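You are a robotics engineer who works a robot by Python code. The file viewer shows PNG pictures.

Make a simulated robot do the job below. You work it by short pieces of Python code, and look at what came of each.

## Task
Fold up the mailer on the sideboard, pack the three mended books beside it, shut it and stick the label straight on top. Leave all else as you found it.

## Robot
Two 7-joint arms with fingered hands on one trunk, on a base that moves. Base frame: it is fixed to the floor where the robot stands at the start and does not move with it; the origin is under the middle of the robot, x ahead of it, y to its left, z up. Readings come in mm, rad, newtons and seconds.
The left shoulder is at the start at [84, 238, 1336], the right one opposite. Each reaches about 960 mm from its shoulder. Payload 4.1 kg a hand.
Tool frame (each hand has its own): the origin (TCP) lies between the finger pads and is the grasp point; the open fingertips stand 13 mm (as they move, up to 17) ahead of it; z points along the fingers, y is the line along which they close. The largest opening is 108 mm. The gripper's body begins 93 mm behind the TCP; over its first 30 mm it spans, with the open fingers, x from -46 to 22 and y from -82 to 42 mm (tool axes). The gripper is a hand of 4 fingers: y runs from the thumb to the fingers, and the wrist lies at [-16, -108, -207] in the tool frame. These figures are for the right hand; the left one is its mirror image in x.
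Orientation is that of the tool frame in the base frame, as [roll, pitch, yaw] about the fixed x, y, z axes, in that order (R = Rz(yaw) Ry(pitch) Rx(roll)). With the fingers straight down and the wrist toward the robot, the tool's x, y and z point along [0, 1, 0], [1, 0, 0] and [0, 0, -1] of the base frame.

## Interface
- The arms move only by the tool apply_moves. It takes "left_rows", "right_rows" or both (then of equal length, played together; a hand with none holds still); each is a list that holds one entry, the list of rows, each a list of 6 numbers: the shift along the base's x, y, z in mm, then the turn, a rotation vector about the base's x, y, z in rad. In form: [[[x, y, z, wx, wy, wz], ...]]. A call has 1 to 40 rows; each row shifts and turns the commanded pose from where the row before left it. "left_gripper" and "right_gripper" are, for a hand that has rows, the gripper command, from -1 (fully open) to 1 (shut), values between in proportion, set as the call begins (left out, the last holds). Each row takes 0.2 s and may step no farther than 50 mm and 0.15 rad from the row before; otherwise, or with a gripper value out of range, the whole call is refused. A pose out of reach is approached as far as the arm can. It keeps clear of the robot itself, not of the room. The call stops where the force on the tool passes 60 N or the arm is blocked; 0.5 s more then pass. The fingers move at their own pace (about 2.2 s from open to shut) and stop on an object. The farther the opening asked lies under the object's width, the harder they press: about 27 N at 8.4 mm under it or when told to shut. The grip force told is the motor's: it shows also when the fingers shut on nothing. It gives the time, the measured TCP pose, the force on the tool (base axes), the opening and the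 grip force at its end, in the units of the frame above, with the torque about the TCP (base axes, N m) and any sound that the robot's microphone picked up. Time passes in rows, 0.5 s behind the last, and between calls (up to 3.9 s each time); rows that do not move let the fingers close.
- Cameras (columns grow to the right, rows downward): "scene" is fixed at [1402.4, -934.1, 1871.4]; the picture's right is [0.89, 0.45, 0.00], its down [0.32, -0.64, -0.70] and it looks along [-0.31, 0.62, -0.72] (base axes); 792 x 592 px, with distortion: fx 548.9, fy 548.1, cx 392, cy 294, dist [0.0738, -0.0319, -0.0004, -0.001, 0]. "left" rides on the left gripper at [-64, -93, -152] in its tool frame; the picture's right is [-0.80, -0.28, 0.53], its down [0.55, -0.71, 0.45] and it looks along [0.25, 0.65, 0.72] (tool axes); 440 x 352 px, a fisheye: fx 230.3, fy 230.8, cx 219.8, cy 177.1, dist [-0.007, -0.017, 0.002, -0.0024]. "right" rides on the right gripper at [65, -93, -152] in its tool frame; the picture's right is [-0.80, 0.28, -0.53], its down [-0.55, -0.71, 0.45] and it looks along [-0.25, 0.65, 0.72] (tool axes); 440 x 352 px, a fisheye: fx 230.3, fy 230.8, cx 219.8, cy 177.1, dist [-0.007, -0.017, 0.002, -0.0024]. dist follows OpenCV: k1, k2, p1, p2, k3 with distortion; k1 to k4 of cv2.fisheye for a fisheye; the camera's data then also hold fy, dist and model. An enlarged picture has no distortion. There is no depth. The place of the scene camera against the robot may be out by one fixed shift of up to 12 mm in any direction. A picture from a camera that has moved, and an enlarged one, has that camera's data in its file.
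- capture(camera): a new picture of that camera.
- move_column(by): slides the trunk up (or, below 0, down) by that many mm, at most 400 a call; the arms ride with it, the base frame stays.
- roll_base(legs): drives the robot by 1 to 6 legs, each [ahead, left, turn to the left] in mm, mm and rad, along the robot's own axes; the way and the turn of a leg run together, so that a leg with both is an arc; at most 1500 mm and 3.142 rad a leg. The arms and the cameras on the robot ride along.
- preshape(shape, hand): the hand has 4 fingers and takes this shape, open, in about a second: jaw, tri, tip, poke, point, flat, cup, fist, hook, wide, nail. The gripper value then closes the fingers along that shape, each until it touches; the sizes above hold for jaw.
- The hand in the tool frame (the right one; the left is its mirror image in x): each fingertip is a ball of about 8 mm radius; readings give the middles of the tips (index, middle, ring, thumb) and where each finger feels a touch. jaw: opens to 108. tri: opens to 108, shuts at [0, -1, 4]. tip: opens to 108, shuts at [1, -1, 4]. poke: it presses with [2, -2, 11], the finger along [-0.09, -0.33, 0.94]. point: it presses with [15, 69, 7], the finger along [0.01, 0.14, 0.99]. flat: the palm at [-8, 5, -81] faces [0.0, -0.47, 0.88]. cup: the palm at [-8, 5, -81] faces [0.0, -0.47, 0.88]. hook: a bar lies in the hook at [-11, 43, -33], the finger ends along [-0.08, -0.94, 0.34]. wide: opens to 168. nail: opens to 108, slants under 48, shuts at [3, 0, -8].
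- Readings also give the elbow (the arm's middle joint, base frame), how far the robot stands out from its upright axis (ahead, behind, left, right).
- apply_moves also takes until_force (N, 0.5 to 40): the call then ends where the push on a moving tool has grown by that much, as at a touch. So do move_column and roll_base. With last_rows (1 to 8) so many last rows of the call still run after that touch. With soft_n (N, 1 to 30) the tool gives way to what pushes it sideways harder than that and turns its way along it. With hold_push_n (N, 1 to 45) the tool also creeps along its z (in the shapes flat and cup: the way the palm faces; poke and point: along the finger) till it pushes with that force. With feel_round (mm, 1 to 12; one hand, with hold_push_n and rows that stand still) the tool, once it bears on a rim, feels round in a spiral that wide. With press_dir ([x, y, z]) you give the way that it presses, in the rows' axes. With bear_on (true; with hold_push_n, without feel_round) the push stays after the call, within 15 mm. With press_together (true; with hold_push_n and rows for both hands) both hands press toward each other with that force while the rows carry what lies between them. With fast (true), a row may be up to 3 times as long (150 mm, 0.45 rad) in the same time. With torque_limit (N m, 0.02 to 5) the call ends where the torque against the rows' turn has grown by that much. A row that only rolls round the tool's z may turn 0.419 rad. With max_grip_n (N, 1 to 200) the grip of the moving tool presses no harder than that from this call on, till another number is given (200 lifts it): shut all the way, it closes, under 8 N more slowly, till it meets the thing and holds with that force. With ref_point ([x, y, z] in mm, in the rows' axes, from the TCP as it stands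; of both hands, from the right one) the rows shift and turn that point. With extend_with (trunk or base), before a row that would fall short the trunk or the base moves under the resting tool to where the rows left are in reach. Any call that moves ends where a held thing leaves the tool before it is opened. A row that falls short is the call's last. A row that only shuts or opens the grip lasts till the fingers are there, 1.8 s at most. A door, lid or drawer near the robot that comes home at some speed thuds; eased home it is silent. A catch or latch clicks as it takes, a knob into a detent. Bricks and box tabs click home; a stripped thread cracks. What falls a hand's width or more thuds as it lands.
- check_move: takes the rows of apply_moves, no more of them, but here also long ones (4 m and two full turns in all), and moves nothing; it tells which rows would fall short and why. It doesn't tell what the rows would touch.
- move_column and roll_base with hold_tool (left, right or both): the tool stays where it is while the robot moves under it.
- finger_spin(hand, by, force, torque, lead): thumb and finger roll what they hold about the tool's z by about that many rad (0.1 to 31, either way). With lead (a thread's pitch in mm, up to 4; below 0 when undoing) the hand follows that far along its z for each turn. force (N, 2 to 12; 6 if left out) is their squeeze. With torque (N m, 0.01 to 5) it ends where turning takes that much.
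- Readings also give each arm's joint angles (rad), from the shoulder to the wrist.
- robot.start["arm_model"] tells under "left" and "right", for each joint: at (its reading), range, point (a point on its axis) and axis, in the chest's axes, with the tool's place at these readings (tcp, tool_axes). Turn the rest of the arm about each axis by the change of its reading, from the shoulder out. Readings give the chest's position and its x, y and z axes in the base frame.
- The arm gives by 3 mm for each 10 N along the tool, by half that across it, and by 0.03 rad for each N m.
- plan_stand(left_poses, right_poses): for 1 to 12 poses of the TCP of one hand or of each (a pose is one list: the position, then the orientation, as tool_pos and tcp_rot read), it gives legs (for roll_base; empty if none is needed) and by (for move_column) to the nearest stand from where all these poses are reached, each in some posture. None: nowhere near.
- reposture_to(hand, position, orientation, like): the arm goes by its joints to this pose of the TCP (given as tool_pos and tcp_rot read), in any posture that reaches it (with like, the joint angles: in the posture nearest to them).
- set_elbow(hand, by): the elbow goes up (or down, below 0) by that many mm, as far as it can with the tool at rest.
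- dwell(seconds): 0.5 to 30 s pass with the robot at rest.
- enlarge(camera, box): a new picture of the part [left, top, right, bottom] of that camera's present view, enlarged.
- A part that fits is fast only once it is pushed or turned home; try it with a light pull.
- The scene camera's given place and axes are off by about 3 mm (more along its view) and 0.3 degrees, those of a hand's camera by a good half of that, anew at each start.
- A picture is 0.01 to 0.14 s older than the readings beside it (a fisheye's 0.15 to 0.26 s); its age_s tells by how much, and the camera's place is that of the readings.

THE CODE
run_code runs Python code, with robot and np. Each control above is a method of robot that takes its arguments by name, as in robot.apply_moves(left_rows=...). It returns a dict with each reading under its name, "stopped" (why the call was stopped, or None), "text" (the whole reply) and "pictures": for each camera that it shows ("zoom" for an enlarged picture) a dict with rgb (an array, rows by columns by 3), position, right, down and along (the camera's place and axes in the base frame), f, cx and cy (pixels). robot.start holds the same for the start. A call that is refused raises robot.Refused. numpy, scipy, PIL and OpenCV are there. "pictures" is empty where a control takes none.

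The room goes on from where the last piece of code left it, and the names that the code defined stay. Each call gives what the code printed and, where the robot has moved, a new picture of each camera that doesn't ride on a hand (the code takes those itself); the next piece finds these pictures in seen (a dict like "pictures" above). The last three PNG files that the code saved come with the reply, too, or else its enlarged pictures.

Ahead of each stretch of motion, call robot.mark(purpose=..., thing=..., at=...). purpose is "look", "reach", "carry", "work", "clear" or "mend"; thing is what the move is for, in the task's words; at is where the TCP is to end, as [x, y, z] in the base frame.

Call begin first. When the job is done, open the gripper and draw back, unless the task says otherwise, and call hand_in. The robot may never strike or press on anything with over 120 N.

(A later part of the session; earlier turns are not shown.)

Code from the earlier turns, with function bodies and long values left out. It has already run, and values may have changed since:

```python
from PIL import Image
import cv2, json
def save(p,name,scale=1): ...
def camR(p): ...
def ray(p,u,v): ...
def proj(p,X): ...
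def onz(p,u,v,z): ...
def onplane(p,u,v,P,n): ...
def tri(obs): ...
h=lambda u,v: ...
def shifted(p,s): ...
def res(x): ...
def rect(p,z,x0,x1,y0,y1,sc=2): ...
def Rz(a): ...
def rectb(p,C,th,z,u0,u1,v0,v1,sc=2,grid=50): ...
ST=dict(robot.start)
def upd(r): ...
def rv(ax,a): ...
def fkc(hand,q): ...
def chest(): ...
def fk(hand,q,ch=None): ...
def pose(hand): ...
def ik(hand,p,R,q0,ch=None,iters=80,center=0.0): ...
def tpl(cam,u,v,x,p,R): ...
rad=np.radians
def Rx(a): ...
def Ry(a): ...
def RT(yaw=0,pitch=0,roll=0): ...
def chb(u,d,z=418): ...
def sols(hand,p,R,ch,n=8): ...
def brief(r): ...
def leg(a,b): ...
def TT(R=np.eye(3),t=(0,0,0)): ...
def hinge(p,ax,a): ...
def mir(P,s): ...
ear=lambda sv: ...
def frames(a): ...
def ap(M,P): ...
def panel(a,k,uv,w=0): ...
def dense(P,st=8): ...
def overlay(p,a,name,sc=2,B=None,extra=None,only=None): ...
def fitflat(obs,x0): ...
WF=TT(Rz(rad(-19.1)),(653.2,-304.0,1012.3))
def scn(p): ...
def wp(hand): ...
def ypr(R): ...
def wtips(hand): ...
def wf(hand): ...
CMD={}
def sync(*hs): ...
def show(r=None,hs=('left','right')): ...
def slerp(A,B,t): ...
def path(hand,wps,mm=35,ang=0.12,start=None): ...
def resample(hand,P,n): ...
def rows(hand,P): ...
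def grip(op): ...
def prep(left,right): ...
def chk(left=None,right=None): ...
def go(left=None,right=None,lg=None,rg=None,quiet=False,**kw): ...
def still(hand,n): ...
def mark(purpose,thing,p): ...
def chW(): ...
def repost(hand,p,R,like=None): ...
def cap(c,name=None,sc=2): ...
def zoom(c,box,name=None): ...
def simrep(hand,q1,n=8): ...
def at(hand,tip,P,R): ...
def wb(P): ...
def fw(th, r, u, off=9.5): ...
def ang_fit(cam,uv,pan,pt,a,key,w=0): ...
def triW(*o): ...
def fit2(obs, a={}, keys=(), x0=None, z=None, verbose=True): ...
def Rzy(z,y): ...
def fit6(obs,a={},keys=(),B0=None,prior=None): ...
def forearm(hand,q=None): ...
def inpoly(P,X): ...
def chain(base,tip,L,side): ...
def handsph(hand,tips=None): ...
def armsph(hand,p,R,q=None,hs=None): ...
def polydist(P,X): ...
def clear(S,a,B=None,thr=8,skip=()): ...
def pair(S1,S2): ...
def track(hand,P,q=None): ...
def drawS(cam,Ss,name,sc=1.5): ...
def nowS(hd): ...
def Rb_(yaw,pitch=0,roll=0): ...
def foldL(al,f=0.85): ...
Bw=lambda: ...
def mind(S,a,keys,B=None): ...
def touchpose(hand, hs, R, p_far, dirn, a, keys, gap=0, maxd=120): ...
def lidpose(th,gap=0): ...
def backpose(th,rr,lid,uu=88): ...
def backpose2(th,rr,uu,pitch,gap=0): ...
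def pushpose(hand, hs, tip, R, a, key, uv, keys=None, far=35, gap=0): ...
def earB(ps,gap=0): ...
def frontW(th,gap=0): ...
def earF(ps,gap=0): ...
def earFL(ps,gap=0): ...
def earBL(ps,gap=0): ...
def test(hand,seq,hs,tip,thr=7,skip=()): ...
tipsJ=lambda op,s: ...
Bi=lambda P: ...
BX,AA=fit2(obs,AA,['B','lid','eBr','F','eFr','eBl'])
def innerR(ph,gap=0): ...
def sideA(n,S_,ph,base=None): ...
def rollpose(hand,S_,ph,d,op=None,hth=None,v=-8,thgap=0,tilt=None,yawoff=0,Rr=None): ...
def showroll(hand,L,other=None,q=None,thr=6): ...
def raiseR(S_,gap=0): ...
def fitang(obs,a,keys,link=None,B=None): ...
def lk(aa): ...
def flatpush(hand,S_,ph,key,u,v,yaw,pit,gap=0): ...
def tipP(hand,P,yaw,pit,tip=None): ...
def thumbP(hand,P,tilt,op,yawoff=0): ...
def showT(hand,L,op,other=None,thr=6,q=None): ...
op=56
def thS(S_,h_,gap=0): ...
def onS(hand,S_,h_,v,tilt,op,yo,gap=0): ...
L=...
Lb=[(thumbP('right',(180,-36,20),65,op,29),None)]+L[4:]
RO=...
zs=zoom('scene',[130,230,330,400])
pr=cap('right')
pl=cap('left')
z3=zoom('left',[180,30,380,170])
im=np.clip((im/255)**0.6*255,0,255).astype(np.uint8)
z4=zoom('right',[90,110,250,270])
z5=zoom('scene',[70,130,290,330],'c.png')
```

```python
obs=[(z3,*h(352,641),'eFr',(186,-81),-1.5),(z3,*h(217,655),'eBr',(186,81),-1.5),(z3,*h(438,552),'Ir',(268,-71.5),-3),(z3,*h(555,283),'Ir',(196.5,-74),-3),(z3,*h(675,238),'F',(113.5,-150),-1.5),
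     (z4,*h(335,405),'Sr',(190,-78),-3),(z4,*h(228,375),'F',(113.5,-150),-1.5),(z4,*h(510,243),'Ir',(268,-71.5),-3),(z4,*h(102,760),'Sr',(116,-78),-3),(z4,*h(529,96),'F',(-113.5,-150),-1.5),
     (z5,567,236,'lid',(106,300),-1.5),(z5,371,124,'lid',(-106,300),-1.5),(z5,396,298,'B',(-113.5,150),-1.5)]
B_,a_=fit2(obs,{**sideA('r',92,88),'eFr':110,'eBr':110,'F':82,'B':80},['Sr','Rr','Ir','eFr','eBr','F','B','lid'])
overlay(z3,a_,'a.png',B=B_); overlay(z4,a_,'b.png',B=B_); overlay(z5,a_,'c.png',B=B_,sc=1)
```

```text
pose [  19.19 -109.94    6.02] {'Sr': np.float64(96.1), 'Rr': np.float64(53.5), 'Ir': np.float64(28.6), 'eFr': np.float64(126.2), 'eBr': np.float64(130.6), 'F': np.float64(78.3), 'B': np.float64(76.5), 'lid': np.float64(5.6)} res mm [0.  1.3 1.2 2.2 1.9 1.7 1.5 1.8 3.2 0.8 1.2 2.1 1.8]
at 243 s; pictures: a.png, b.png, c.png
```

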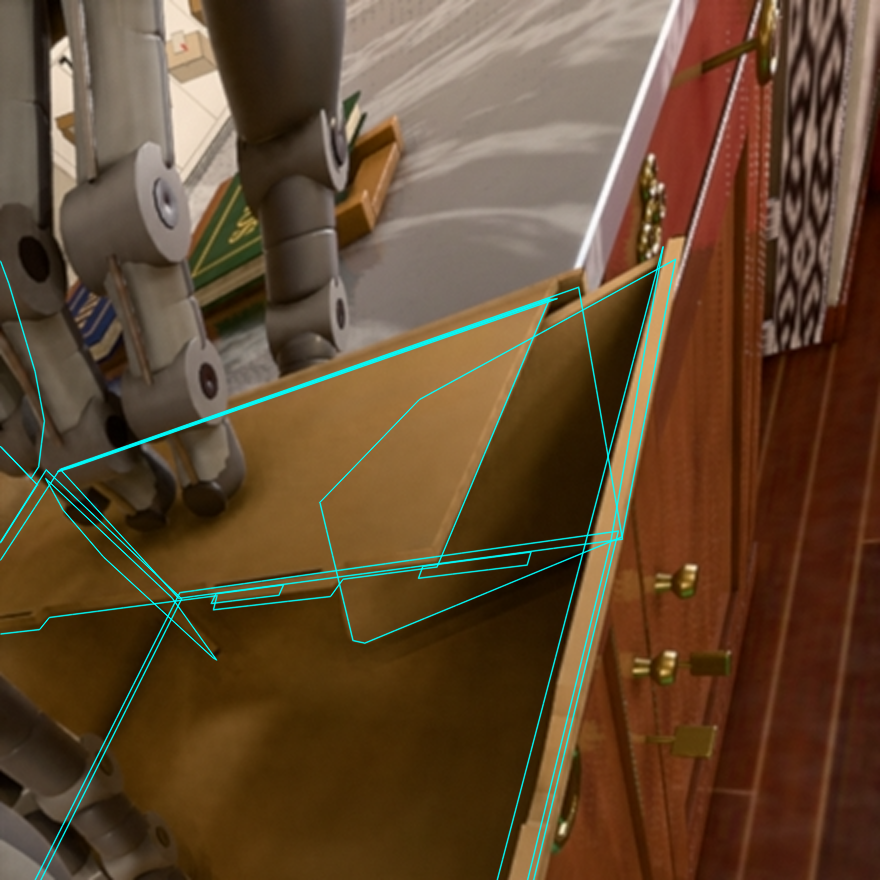

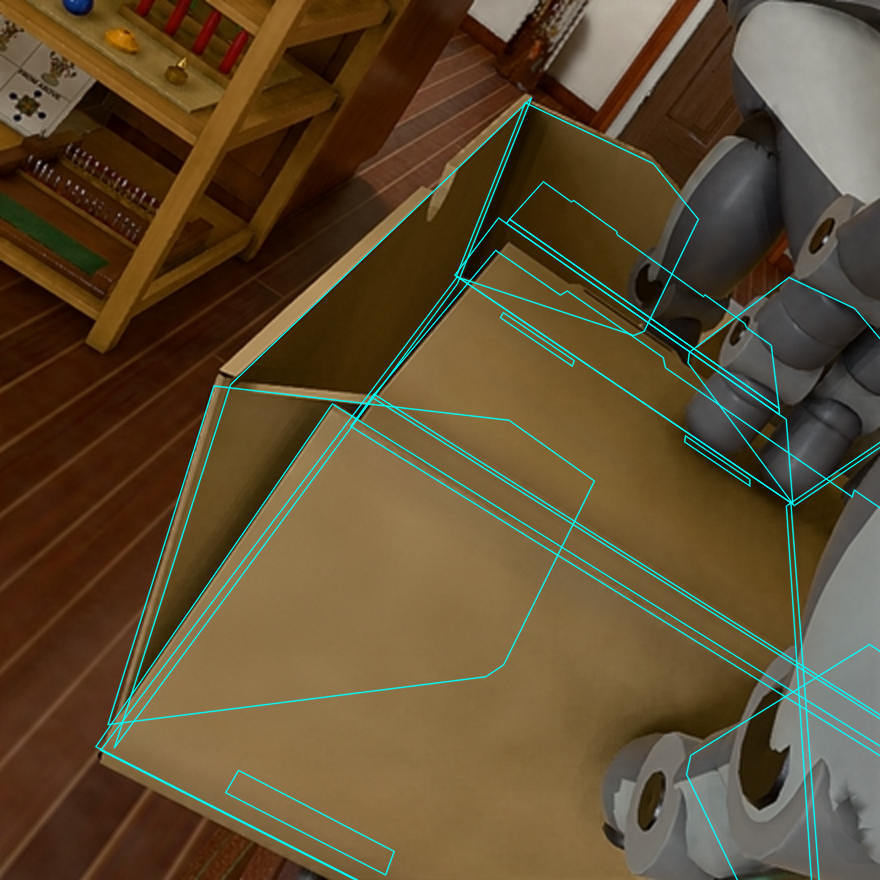

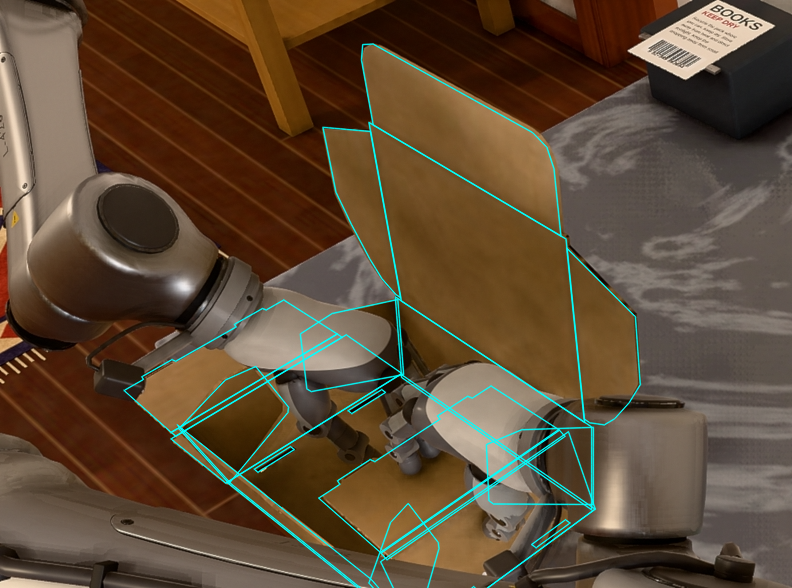

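```python
AA.update(F=77,B=76,lid=5.6)
wps=[thumbP('right',(128,-6,54),35,56,0),thumbP('right',(132,-6,55),42,56,0)]
mark('mend','mailer: right ears',wps[-1][0])
r=go(right=path('right',wps,mm=7,ang=0.06))
print(ST['right_fingertips'],Bi(wtips('right')).round())
a_={**sideA('r',85.5,72),'eFr':89,'eBr':89}
z3=zoom('left',[180,30,380,170]); overlay(z3,a_,'a.png')
z4=zoom('right',[90,110,250,270]); overlay(z4,a_,'b.png')
```

```text
t 244.9 stopped: None ['left_still pressing with: 25', 'left_touch: [-, -, -, [-3.7, -14.1, 13.1]]', 'right_touch: [-, [-13.2, 35.2, 13.4], -, [-3.9, -32.0, 6.9]]', "right joints allow a turn about the tool's z of: [1.745, -6.283]"]
  R [ 127.2 -109.3   78.9] ypr [96.3 41.3  0.2] err [ 1.2 -0.2 -3.3] F [0.1 1.  0.6] open 57.2 g 0.1 q [ 0.8   1.16 -1.56  1.96 -0.03  0.62  0.8 ] elb [ 586. -244.  319.]
[[8.6, 35.1, 4.2], [-11.3, 36.7, 3.8], [-27.3, 35.8, 0.2], [-4.5, -36.7, 2.4]] [[ 79. -18.  98.]
 [ 78.   2. 100.]
 [ 81.  18. 102.]
 [134.  -5.  52.]]
at 245 s; pictures: scene, a.png, b.png
```

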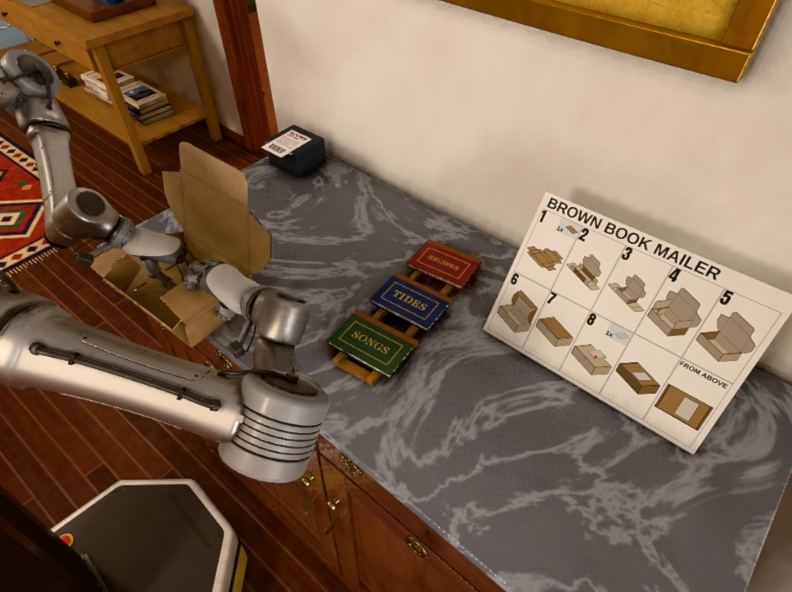

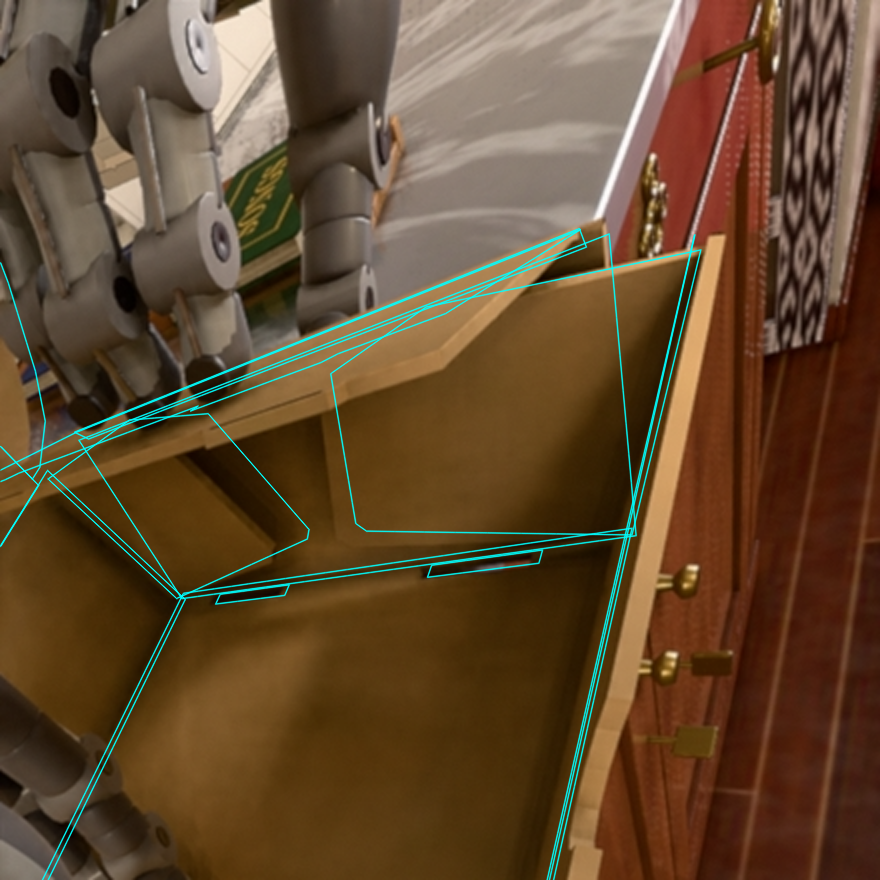

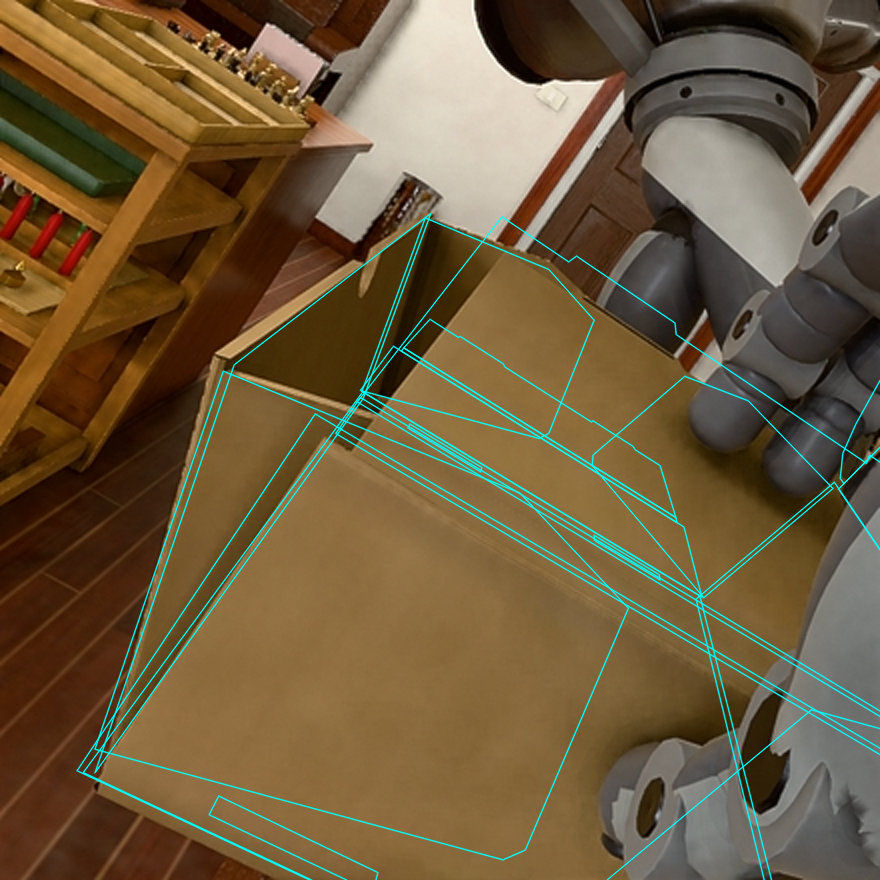

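```python
z5=zoom('scene',[70,130,290,330])
obs=[(z3,*h(345,545),'eFr',(186,-81),-1.5),(z3,*h(277,545),'eBr',(186,81),-1.5),(z3,*h(438,352),'Ir',(268,-71.5),-3),(z3,*h(575,230),'Ir',(196.5,-74),-3),(z3,*h(716,237),'F',(113.5,-150),-1.5),(z3,*h(604,219),'Sr',(190,-78),-3),
     (z4,*h(325,440),'Sr',(190,-78),-3),(z4,*h(223,356),'F',(113.5,-150),-1.5),(z4,*h(505,254),'Ir',(268,-71.5),-3),(z4,*h(97,790),'Sr',(116,-78),-3),(z4,*h(430,212),'F',(-113.5,-150),-1.5)]
B_,a_=fit2(obs,{**sideA('r',85,75),'eFr':95,'eBr':95,'F':76,'B':71},['Sr','Rr','Ir','eFr','eBr','F'])
overlay(z3,a_,'a.png',B=B_); overlay(z4,a_,'b.png',B=B_); overlay(z5,a_,'c.png',B=B_,sc=1)
```

```text
pose [  18.11 -107.94    5.67] {'Sr': np.float64(80.6), 'Rr': np.float64(78.3), 'Ir': np.float64(2.7), 'eFr': np.float64(98.0), 'eBr': np.float64(98.4), 'F': np.float64(73.9)} res mm [1.7 1.  0.3 1.4 1.  0.7 2.1 1.5 1.6 2.4 1.5]
at 245 s; pictures: a.png, b.png, c.png
```

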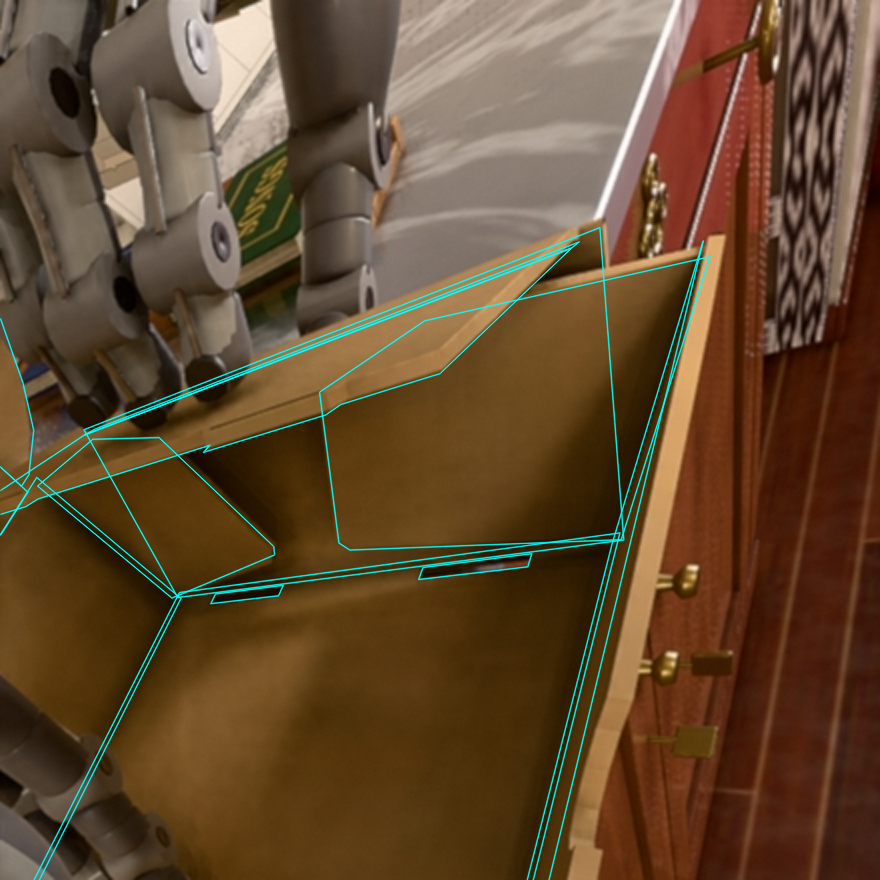

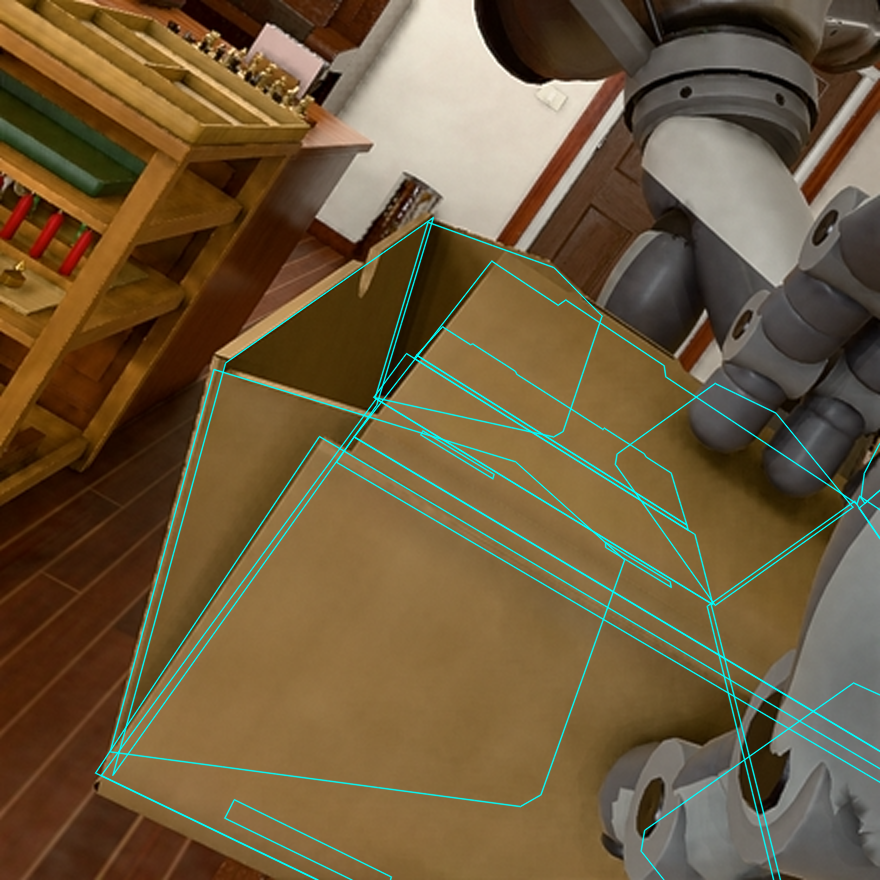

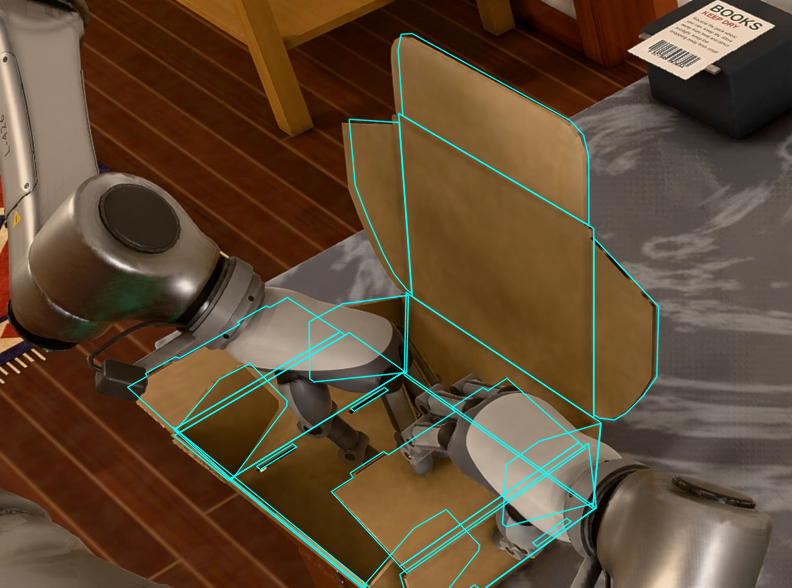

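```python
BX=WF@TT(Rz(rad(6.0)),(18.7,-110.2,0.5))
def arcP(hand,S_,beta,D,op,v=-6,thoff=0):
    Hh=np.array([116+74*np.cos(rad(S_)),-1.5+74*np.sin(rad(S_))]); b=rad(beta)
    Fc=Hh+D*np.array([-np.cos(b),np.sin(b)])+9.5*np.array([np.sin(b),np.cos(b)])
    hs_=np.linspace(10,70,241); T=np.array([thS(S_,x,thoff)[[0,2]] for x in hs_]); dist=np.linalg.norm(T-Fc,axis=1)
    k=dist.argmin(); i=np.abs(dist[:k+1]-(op+16.5)).argmin(); t=T[i]
    tilt=np.degrees(np.arctan2(Fc[1]-t[1],t[0]-Fc[0]))
    return thumbP(hand,(t[0],v,t[1]),tilt,op,0),t.round(1),Fc.round(1),round(tilt,1)
for b,D in[(33,50),(15,49.5),(0,49),(-13,48)]: print(arcP('right',84,b,D,56)[1:])
P=arcP('right',84,36,50,56)[0]
r=go(right=path('right',[P],mm=7,ang=0.06))
print(ST['right_fingertips'],Bi(wtips('right')).round())
a_={**sideA('r',84,66),'Rr':63,'Ir':3,'eFr':89,'eBr':89,'F':74,'B':72}
z3=zoom('left',[180,30,380,170]); overlay(z3,a_,'a.png')
z4=zoom('right',[90,110,250,270]); overlay(z4,a_,'b.png')
```

```text
(array([130.9,  49.7]), array([ 87. , 107.3]), np.float64(52.6))
(array([130.3,  43.5]), array([78.4, 94.1]), np.float64(44.3))
(array([129.3,  33.8]), array([74.7, 81.6]), np.float64(41.2))
(array([127.9,  21.1]), array([74.8, 70.6]), np.float64(42.9))
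t 246.2 stopped: None ['left_still pressing with: 25', 'left_touch: [-, -, -, [-3.7, -13.5, 12.7]]', 'right_touch: [-, [-11.7, 34.6, 12.5], -, [-3.2, -29.9, 8.8]]', "right joints allow a turn about the tool's z of: [1.92, -6.283]"]
  R [ 133.3 -107.6   78.3] ypr [96.3 53.7  0.1] err [ 2.1 -0.  -3.9] F [ 1.5 -0.   1.6] open 55.3 g 0.0 q [ 0.66  1.11 -1.47  1.85  0.08  0.84  0.67] elb [ 584. -260.  281.]
[[8.6, 35.1, 4.2], [-11.3, 36.7, 3.8], [-27.3, 35.8, 0.2], [-3.3, -35.0, 2.5]] [[ 90. -18. 104.]
 [ 89.   2. 105.]
 [ 93.  18. 107.]
 [133.  -6.  48.]]
at 246 s; pictures: scene, a.png, b.png
```

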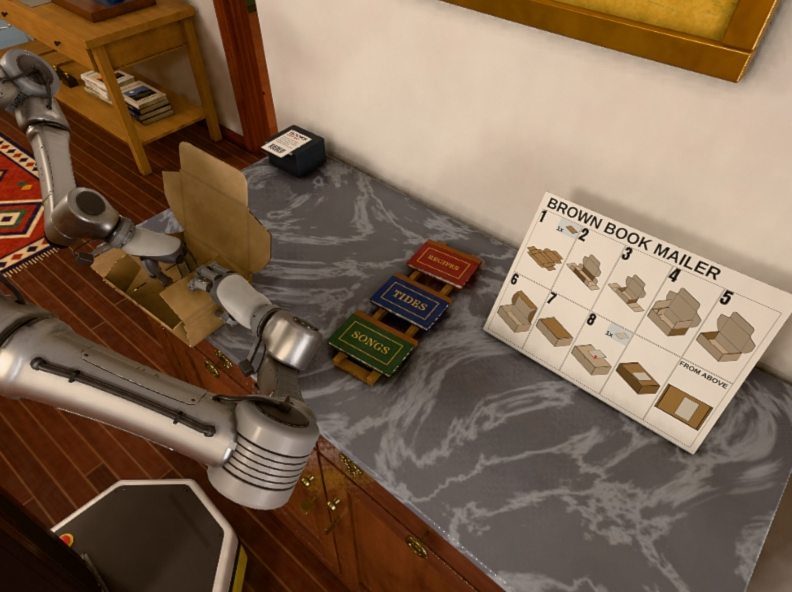

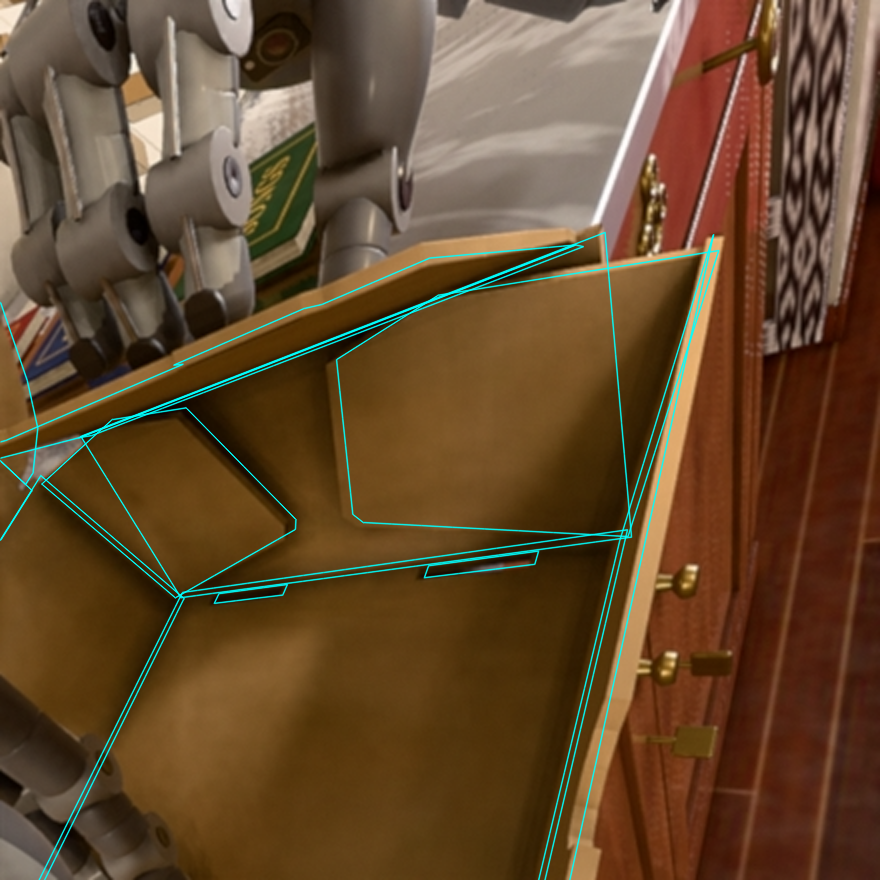

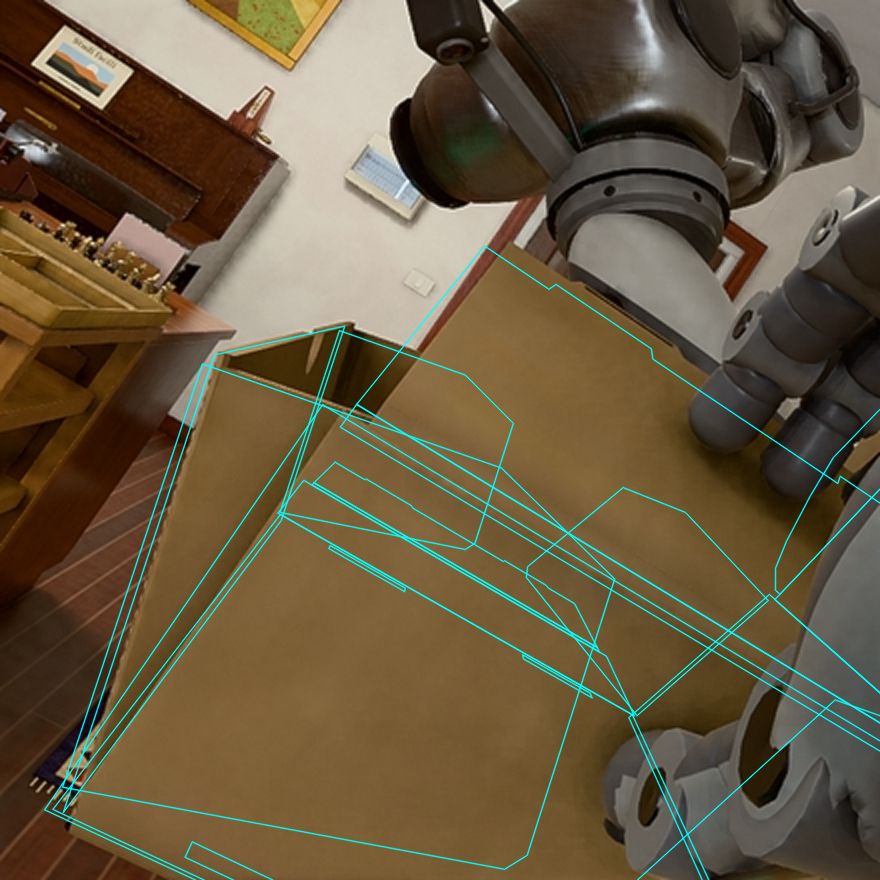

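```python
A_=[arcP('right',84.5,b,D,56) for b,D in[(25,49.5),(12,49),(0,48.5),(-14,47.5)]]
mark('work','mailer: roll the right side wall over',A_[-1][0][0])
r=go(right=path('right',[x[0] for x in A_],mm=6,ang=0.06),until_force=26)
print(ST['right_fingertips'],Bi(wtips('right')).round())
a_={**sideA('r',84,108),'Rr':90,'Ir':18,'eFr':95,'eBr':95,'F':86,'B':86}
z3=zoom('left',[180,30,380,170]); overlay(z3,a_,'a.png')
z4=zoom('right',[90,110,250,270]); overlay(z4,a_,'b.png')
```

```text
t 248.8 stopped: stopped in row 9 (right hand): the force on the tool changed by as much as was asked; the commanded pose now lies on the row's line, as far along as the tool got ['left_still pressing with: 25', 'left_touch: [-, -, -, [-5.7, -12.9, 13.6]]', 'right_touch: [[8.2, 30.2, 8.5], [-5.6, 34.2, 13.0], -, [-4.4, -32.1, 9.0]]', "right joints allow a turn about the tool's z of: [3.316, -6.283]", "stopped in row 9 (right hand): the force on the tool changed by as much as was asked; the commanded pose now lies on the row's line, as far along as the tool got"]
  R [ 120.8 -109.6   61.6] ypr [96.3 45.4 -0.2] err [0. 0. 0.] F [-5.1  0.1 15.6] open 56.2 g 0.0 q [ 0.72  1.11 -1.52  1.89  0.    0.68  0.73] elb [ 578. -247.  288.]
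[[9.6, 34.1, 4.0], [-9.1, 36.4, 4.2], [-27.3, 35.8, 0.2], [-3.7, -36.4, 2.9]] [[ 75. -20.  83.]
 [ 73.  -1.  84.]
 [ 76.  17.  87.]
 [125.  -6.  33.]]
at 249 s; pictures: scene, a.png, b.png
```

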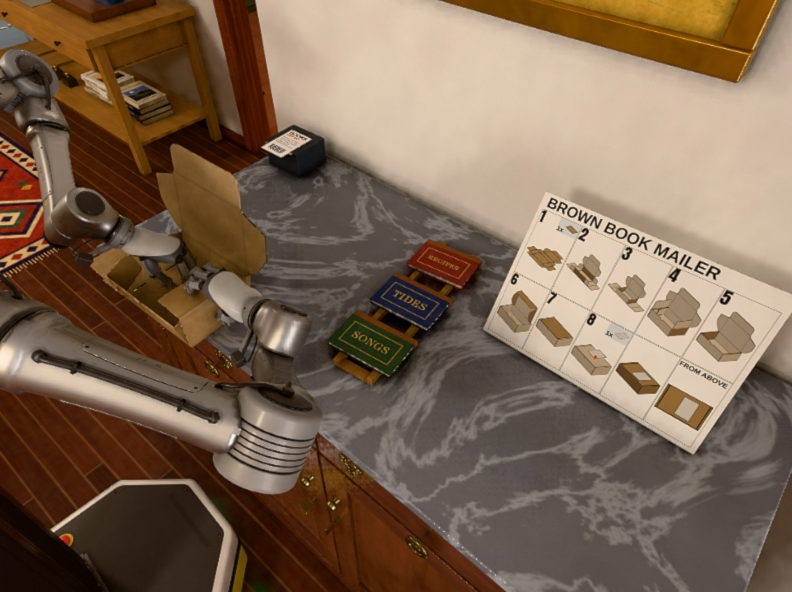

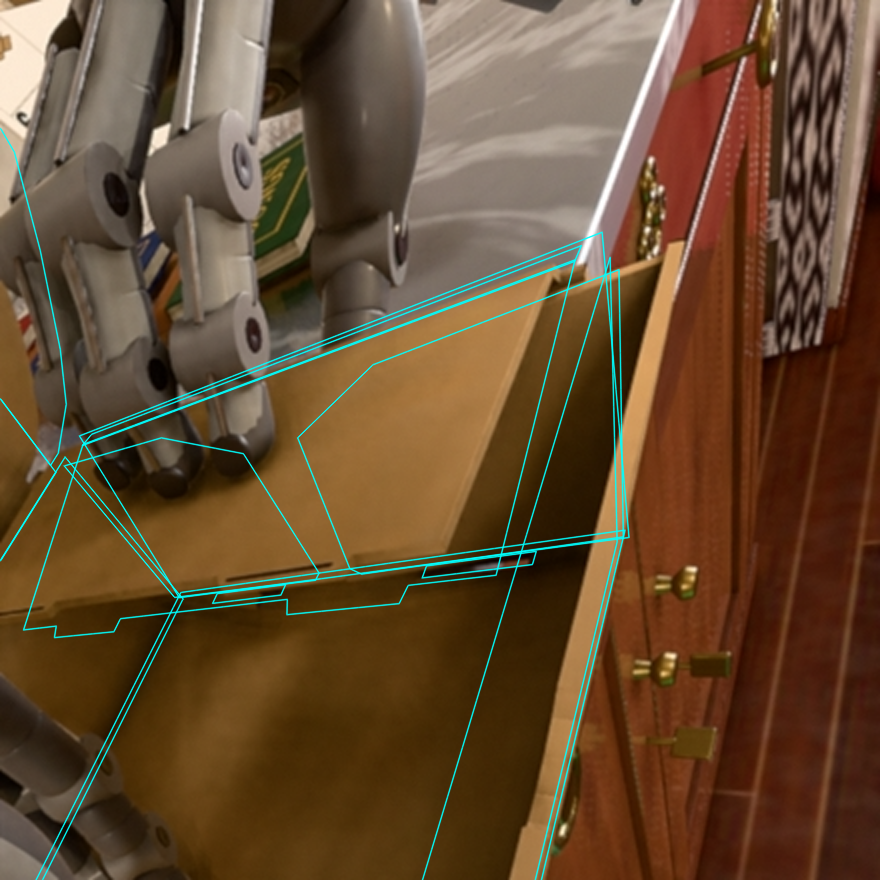

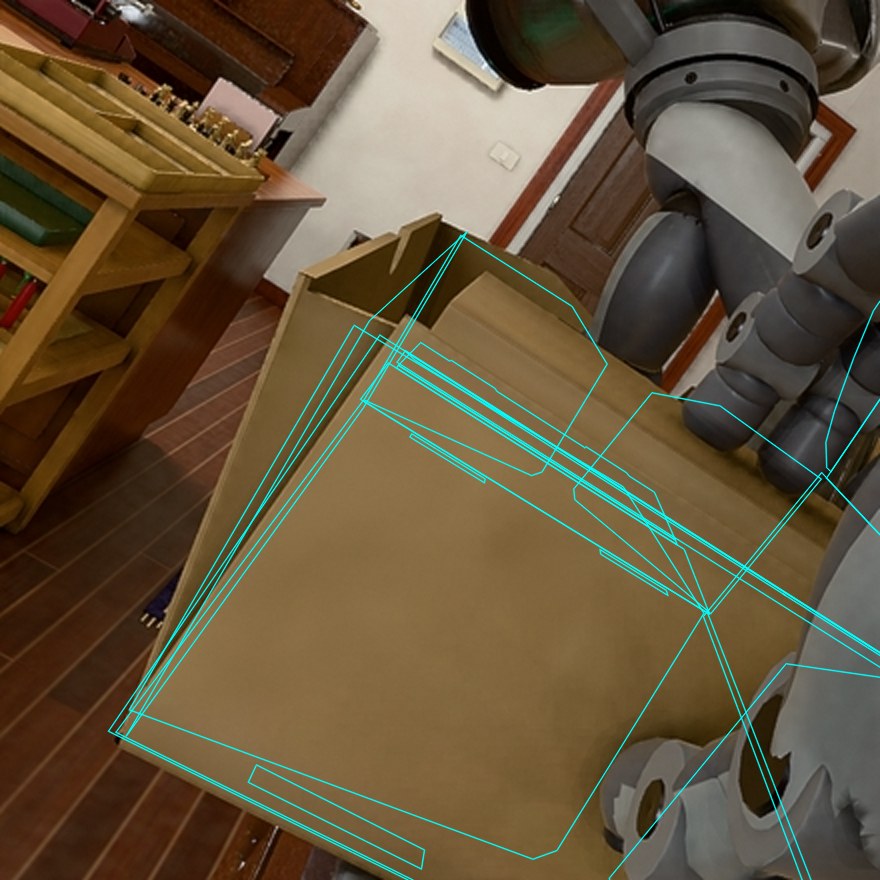

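```python
z5=zoom('scene',[70,130,290,330],'c.png')
def bright(p,name,g=0.6,sc=2):
    im=np.asarray(p['rgb']).astype(float); im=np.clip((im/255)**g*255,0,255).astype(np.uint8); Image.fromarray(cv2.resize(im,None,fx=sc,fy=sc,interpolation=cv2.INTER_CUBIC)).save(name)
z6=zoom('left',[280,35,370,125]); bright(z6,'a.png')
z7=zoom('right',[120,135,200,215]); bright(z7,'b.png')
```

```text
at 249 s; pictures: c.png, a.png, b.png
```

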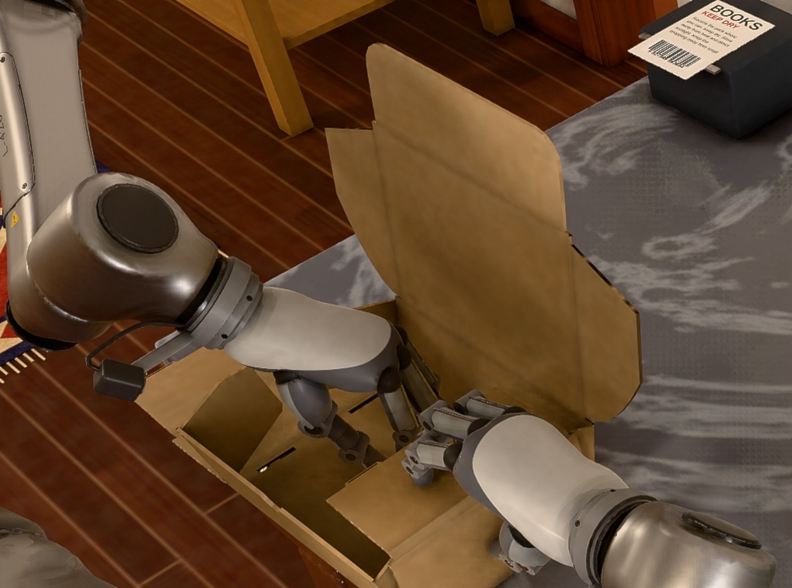

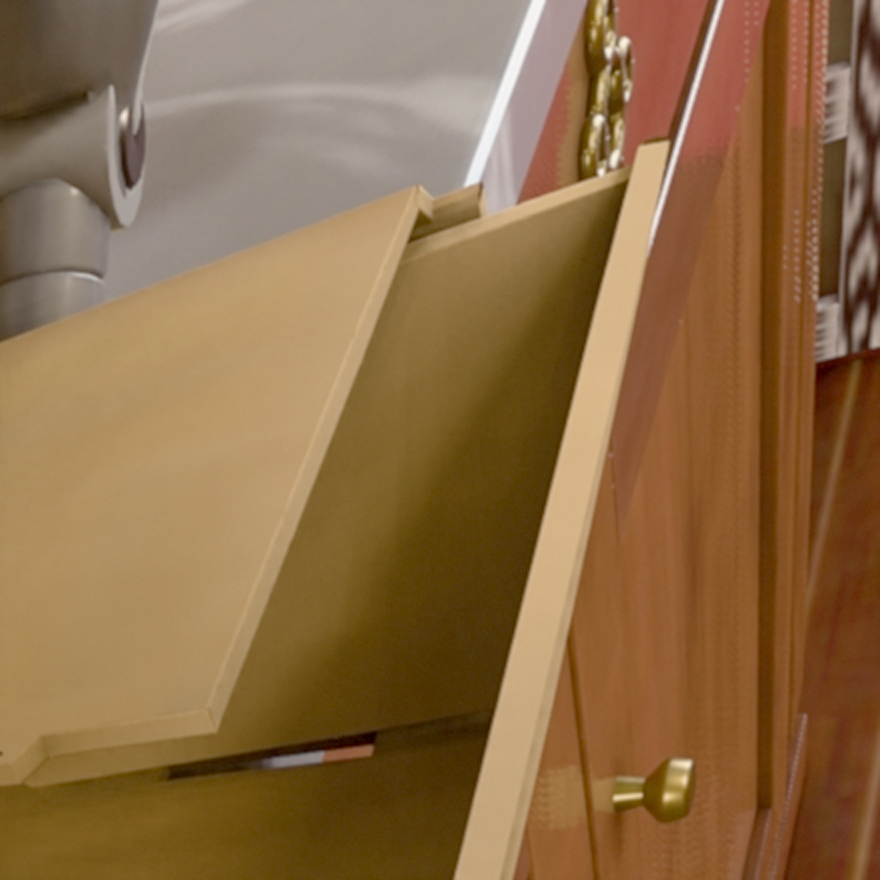

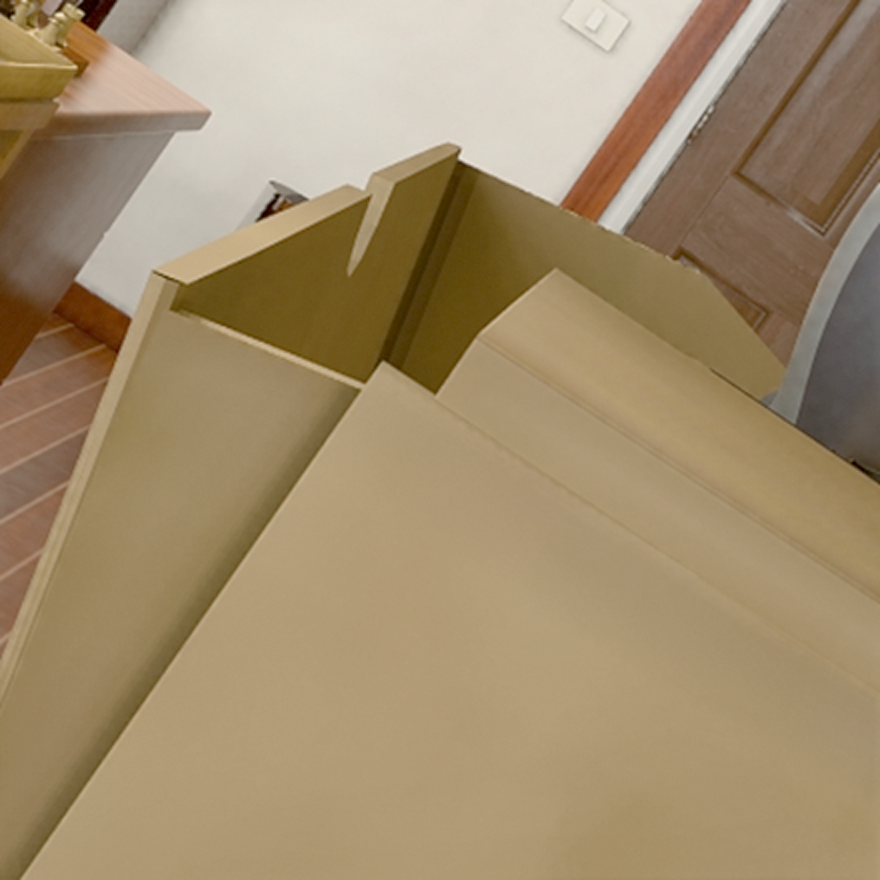

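```python
obs=[(z5,571,233,'lid',(106,300),-1.5),(z5,375,121,'lid',(-106,300),-1.5),(z5,397,297,'B',(-113.5,150),-1.5),(z5,594,424,'B',(113.5,150),-1.5),(z5,326,128,'Dl',(-170,271),-1.5),
     (z7,*h(153,273),'F',(113.5,-150),-3),(z7,*h(447,143),'F',(-113.5,-150),-3),(z7,*h(385,362),'Sr',(190,-78),-3),(z7,*h(556,268),'Ir',(268,-71.5),-3),(z7,*h(480,335),'Ir',(196.5,-74),-3),
     (z6,*h(210,710),'Ir',(268,-71.5),-3),(z6,*h(415,186),'Ir',(196.5,-74),-3),(z6,*h(482,183),'Sr',(190,-78),-3),(z6,*h(668,141),'F',(113.5,-150),-3)]
B_,a_=fit2(obs,{**sideA('r',88,90),'Rr':30,'Ir':60,'eFr':100,'eBr':100,'F':79,'B':76},['Sr','Rr','Ir','F','B','lid'])
aJ=a_
Ttop=panel(a_,'T',[(-50,367),(-50,348)],-1.5); print(Ttop)
R=Rb_(-8,0); opL=36; hl=handsph('left',tipsJ(opL,-1)); R0=CMD['left'][1]; p0=CMD['left'][0]
vT=Ttop[1,1]
wpsL=[(p0+[0,0,30],R0,20),(wb([-35,18,130]),slerp(R0,R,.1)),(wb([-45,35,230]),slerp(R0,R,.5)),(wb([-50,70,308]),R),(wb([-50,vT-2,308]),R),(wb([-50,vT-4,268]),R,20)]
PL=path('left',wpsL,mm=38)
SR=nowS('right')
for P,q in zip(PL,track('left',PL)):
    SS=armsph('left',*P,q,hl); print(Bi(P[0]).round(),q,clear(SS,a_,thr=12),pair(SS,SR))
```

```text
pose [  18.97 -109.57    6.25] {'Sr': np.float64(95.0), 'Rr': np.float64(41.0), 'Ir': np.float64(43.7), 'F': np.float64(78.7), 'B': np.float64(76.1), 'lid': np.float64(5.1)} res mm [1.5 1.5 1.4 0.3 2.4 2.3 1.2 2.6 1.3 1.1 0.5 0.4 0.8 1.1]
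[[-50.   128.06 283.75]
 [-50.   125.13 264.98]]
  ik short [-22. -91. 164.] 11
  ik short [-26. -85. 197.] 20
  ik short [-30. -80. 230.] 27
  ik short [-33. -69. 256.] 25
  ik short [-35. -57. 282.] 19
  ik short [-38. -46. 308.] 10
[-26.   7.  30.] [ 1.13  0.85 -1.94  2.38 -0.04 -1.1   1.64] f0-Ir:9 f0/tip2:51
[-26.   7.  45.] [ 1.11  0.87 -1.88  2.41  0.01 -1.13  1.58] f0-Ir:10 f0/tip2:49
[-29.  11.  73.] [ 1.12  0.9  -1.81  2.48  0.09 -1.17  1.55]  f0/f2:54
[-32.  14. 102.] [ 1.59  0.85 -2.23  2.49  0.01 -1.05  1.99]  f0/f2:60
[-35.  18. 130.] [ 1.94  0.73 -2.52  2.49 -0.11 -0.94  2.38]  f0/f2:72
[-38.  24. 163.] [ 2.08  0.73 -2.55  2.49 -0.02 -0.85  2.47]  tip0/f2:92
[-42.  29. 197.] [ 2.21  0.74 -2.55  2.49  0.12 -0.75  2.5 ]  tip0/f1:115
[-45.  35. 230.] [ 2.34  0.74 -2.55  2.49  0.3  -0.67  2.49]  tip0/f1:140
[-47.  47. 256.] [ 2.45  0.73 -2.55  2.49  0.5  -0.62  2.48]  tip0/f2:163
[-48.  58. 282.] [ 2.56  0.71 -2.55  2.49  0.71 -0.59  2.44]  tip0/f2:188
[-50.  70. 308.] [ 2.66  0.7  -2.55  2.49  0.93 -0.57  2.39]  tip3/f1:211
[-50.  97. 308.] [ 2.46  0.87 -2.33  2.48  1.02 -0.81  2.19] tip1-T:11 tip0-T:11 tip3/f1:218
[-50. 123. 308.] [ 2.29  0.95 -2.15  2.42  1.08 -0.94  2.04]  tip3/f2:226
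[-50. 122. 295.] [ 2.14  0.98 -2.02  2.43  1.05 -1.06  2.01] tip0-T:10 tip3/f2:216
[-50. 122. 281.] [ 2.03  0.99 -1.92  2.44  1.02 -1.15  2.  ] tip0-T:9 tip1-T:12 tip3/f2:207
[-50. 121. 268.] [ 1.93  0.99 -1.86  2.44  0.98 -1.21  1.99] tip0-T:10 tip3/f2:198
at 249 s; pictures: none, as the robot has not moved
```

```python
R=Rb_(-15,-10)
wpsL=[(p0+[0,0,30],R0,20),(wb([-30,14,100]),Rb_(-42,-12)),(wb([-30,25,170]),Rb_(-35,-18)),(wb([-32,45,250]),Rb_(-25,-18)),(wb([-35,80,312]),Rb_(-18,-14)),(wb([-35,vT-4,305]),R),(wb([-35,vT-4,268]),R,20)]
PL=path('left',wpsL,mm=38)
for P,q in zip(PL,track('left',PL)):
    SS=armsph('left',*P,q,hl); print(Bi(P[0]).round(),q,clear(SS,a_,thr=12),pair(SS,SR))
c=chk(left=PL+path('left',[(wb([-35,35,272]),Rb_(-15,-18))],start=PL[-1]))
```

```text
[-26.   7.  30.] [ 1.13  0.85 -1.94  2.38 -0.04 -1.1   1.64] f0-Ir:9 f0/tip2:51
[-26.   7.  45.] [ 1.11  0.87 -1.88  2.41  0.01 -1.13  1.58] f0-Ir:10 f0/tip2:49
[-28.   9.  63.] [ 1.18  0.86 -1.82  2.45  0.24 -1.17  1.53] f0-Ir:11 f0/f2:49
[-29.  12.  82.] [ 1.26  0.86 -1.76  2.47  0.46 -1.19  1.49]  f0/f2:51
[-30.  14. 100.] [ 1.34  0.85 -1.71  2.47  0.69 -1.21  1.46]  f0/f2:55
[-30.  20. 135.] [ 1.43  0.87 -1.63  2.48  0.89 -1.24  1.48]  f0/f2:66
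[-30.  25. 170.] [ 1.52  0.88 -1.57  2.46  1.09 -1.26  1.49]  tip0/f2:85
[-31.  32. 197.] [ 1.57  0.9  -1.53  2.46  1.18 -1.28  1.51] f2-lid:10 f2-T:10 tip0/f2:103
[-31.  38. 223.] [ 1.62  0.93 -1.49  2.45  1.27 -1.3   1.54] f2-T:7 f1-T:12 tip0/f1:121
[-32.  45. 250.] [ 1.68  0.94 -1.46  2.43  1.35 -1.31  1.56] f2-T:5 f1-T:8 tip0/f2:142
[-34.  62. 281.] [ 1.74  0.97 -1.43  2.4   1.41 -1.33  1.57] f2-T:1 f1-T:2 tip0/f2:172
[-35.  80. 312.] [ 1.79  1.   -1.42  2.36  1.45 -1.34  1.58]  tip0/f2:204
[-35. 101. 308.] [ 1.78  0.99 -1.44  2.33  1.4  -1.33  1.58] tip1-T:5 tip0-T:7 tip2-T:9 f1-T:10 f0-T:11 tip0/f2:211
[-35. 121. 305.] [ 1.77  0.99 -1.46  2.3   1.34 -1.32  1.59] tip0-T:10 tip3/f2:220
[-35. 121. 286.] [ 1.74  0.98 -1.49  2.31  1.29 -1.31  1.61] tip0-T:6 tip1-T:10 tip3/f2:206
[-35. 121. 268.] [ 1.7   0.97 -1.51  2.32  1.23 -1.31  1.63] tip0-T:8 tip3/f2:193
check 19 rows: every row is in reach
left fingertips at the last pose, as now bent (base frame): [[621.0, -370.0, 1268.0], [605.0, -361.0, 1268.0], [591.0, -351.0, 1271.0], [606.0, -382.0, 1274.0]]
at 249 s; pictures: scene
```

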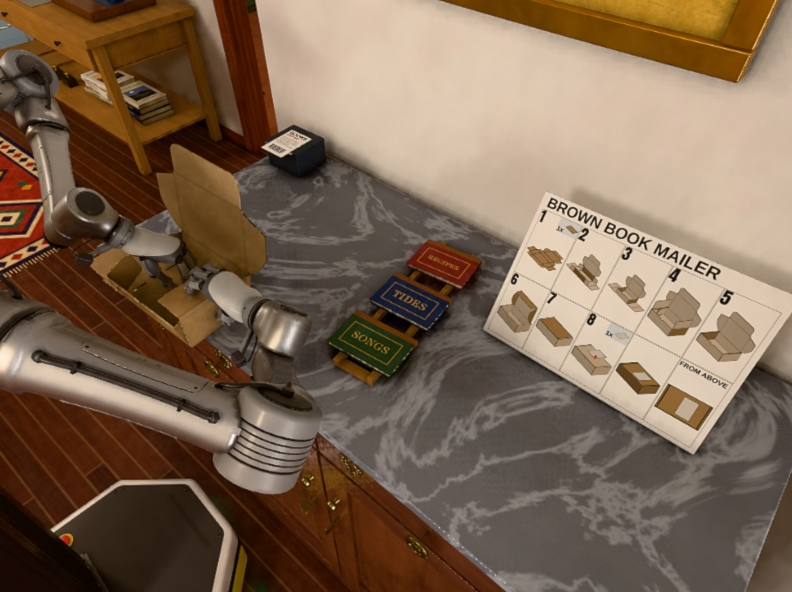

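```python
pT=wb([-35,vT-4,268])
mark('reach','mailer: lid, to stand the back wall upright',pT)
r=go(left=path('left',[(p0+[0,0,36],R0,12)]))
sync('left')
wpsL=[(wb([-30,12,100]),Rb_(-42,-12)),(wb([-30,20,170]),Rb_(-35,-19)),(wb([-32,30,250]),Rb_(-25,-20)),(wb([-35,52,318]),Rb_(-18,-15)),(wb([-35,vT-8,314]),R),(pT,R,20)]
r=go(left=path('left',wpsL,mm=38),lg=grip(opL))
show(hs=('right',))
pl=cap('left'); overlay(pl,aJ,'a.png')
z5=zoom('scene',[70,100,290,330]); overlay(z5,aJ,'b.png',sc=1)
```

```text
t 250.7 stopped: None ['right_touch: [[9.5, 30.5, 8.0], [-7.1, 34.0, 13.0], -, [-2.6, -30.8, 8.3]]', "left joints allow a turn about the tool's z of: [4.189, -1.396]"]
  L [  -6.5 -105.4   40.5] ypr [-38.7   5.1  -0.2] err [  1.9   0.4 -10.9] F [-0.2 -0.3 -0.9] open 3.7 g 0.0 q [ 1.21  0.85 -2.01  2.41 -0.06 -1.11  1.71] elb [-409. -120.  353.]
t 254.2 stopped: None ['right_touch: [[7.7, 30.2, 9.6], [-6.6, 33.7, 12.9], -, -]', "left joints allow a turn about the tool's z of: [4.189, -2.443]"]
  L [-28.1   7.9 269. ] ypr [-9.  -9.8  0.4] err [0.6 1.3 0.5] F [ 0.5 -0.8  0.5] open 34.7 g 0.0 q [ 1.97  0.98 -1.82  2.34  1.25 -1.08  1.72] elb [-366. -140.  620.]
  R [ 122.3 -109.7   62.2] ypr [96.3 45.4 -0.3] err [ 1.5 -0.1  0.6] F [-3.1 -1.3 14.7] open 55.6 g 0.2 q [ 0.72  1.11 -1.52  1.9  -0.    0.68  0.73] elb [ 582. -250.  288.]
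at 254 s; pictures: scene, a.png, b.png
```

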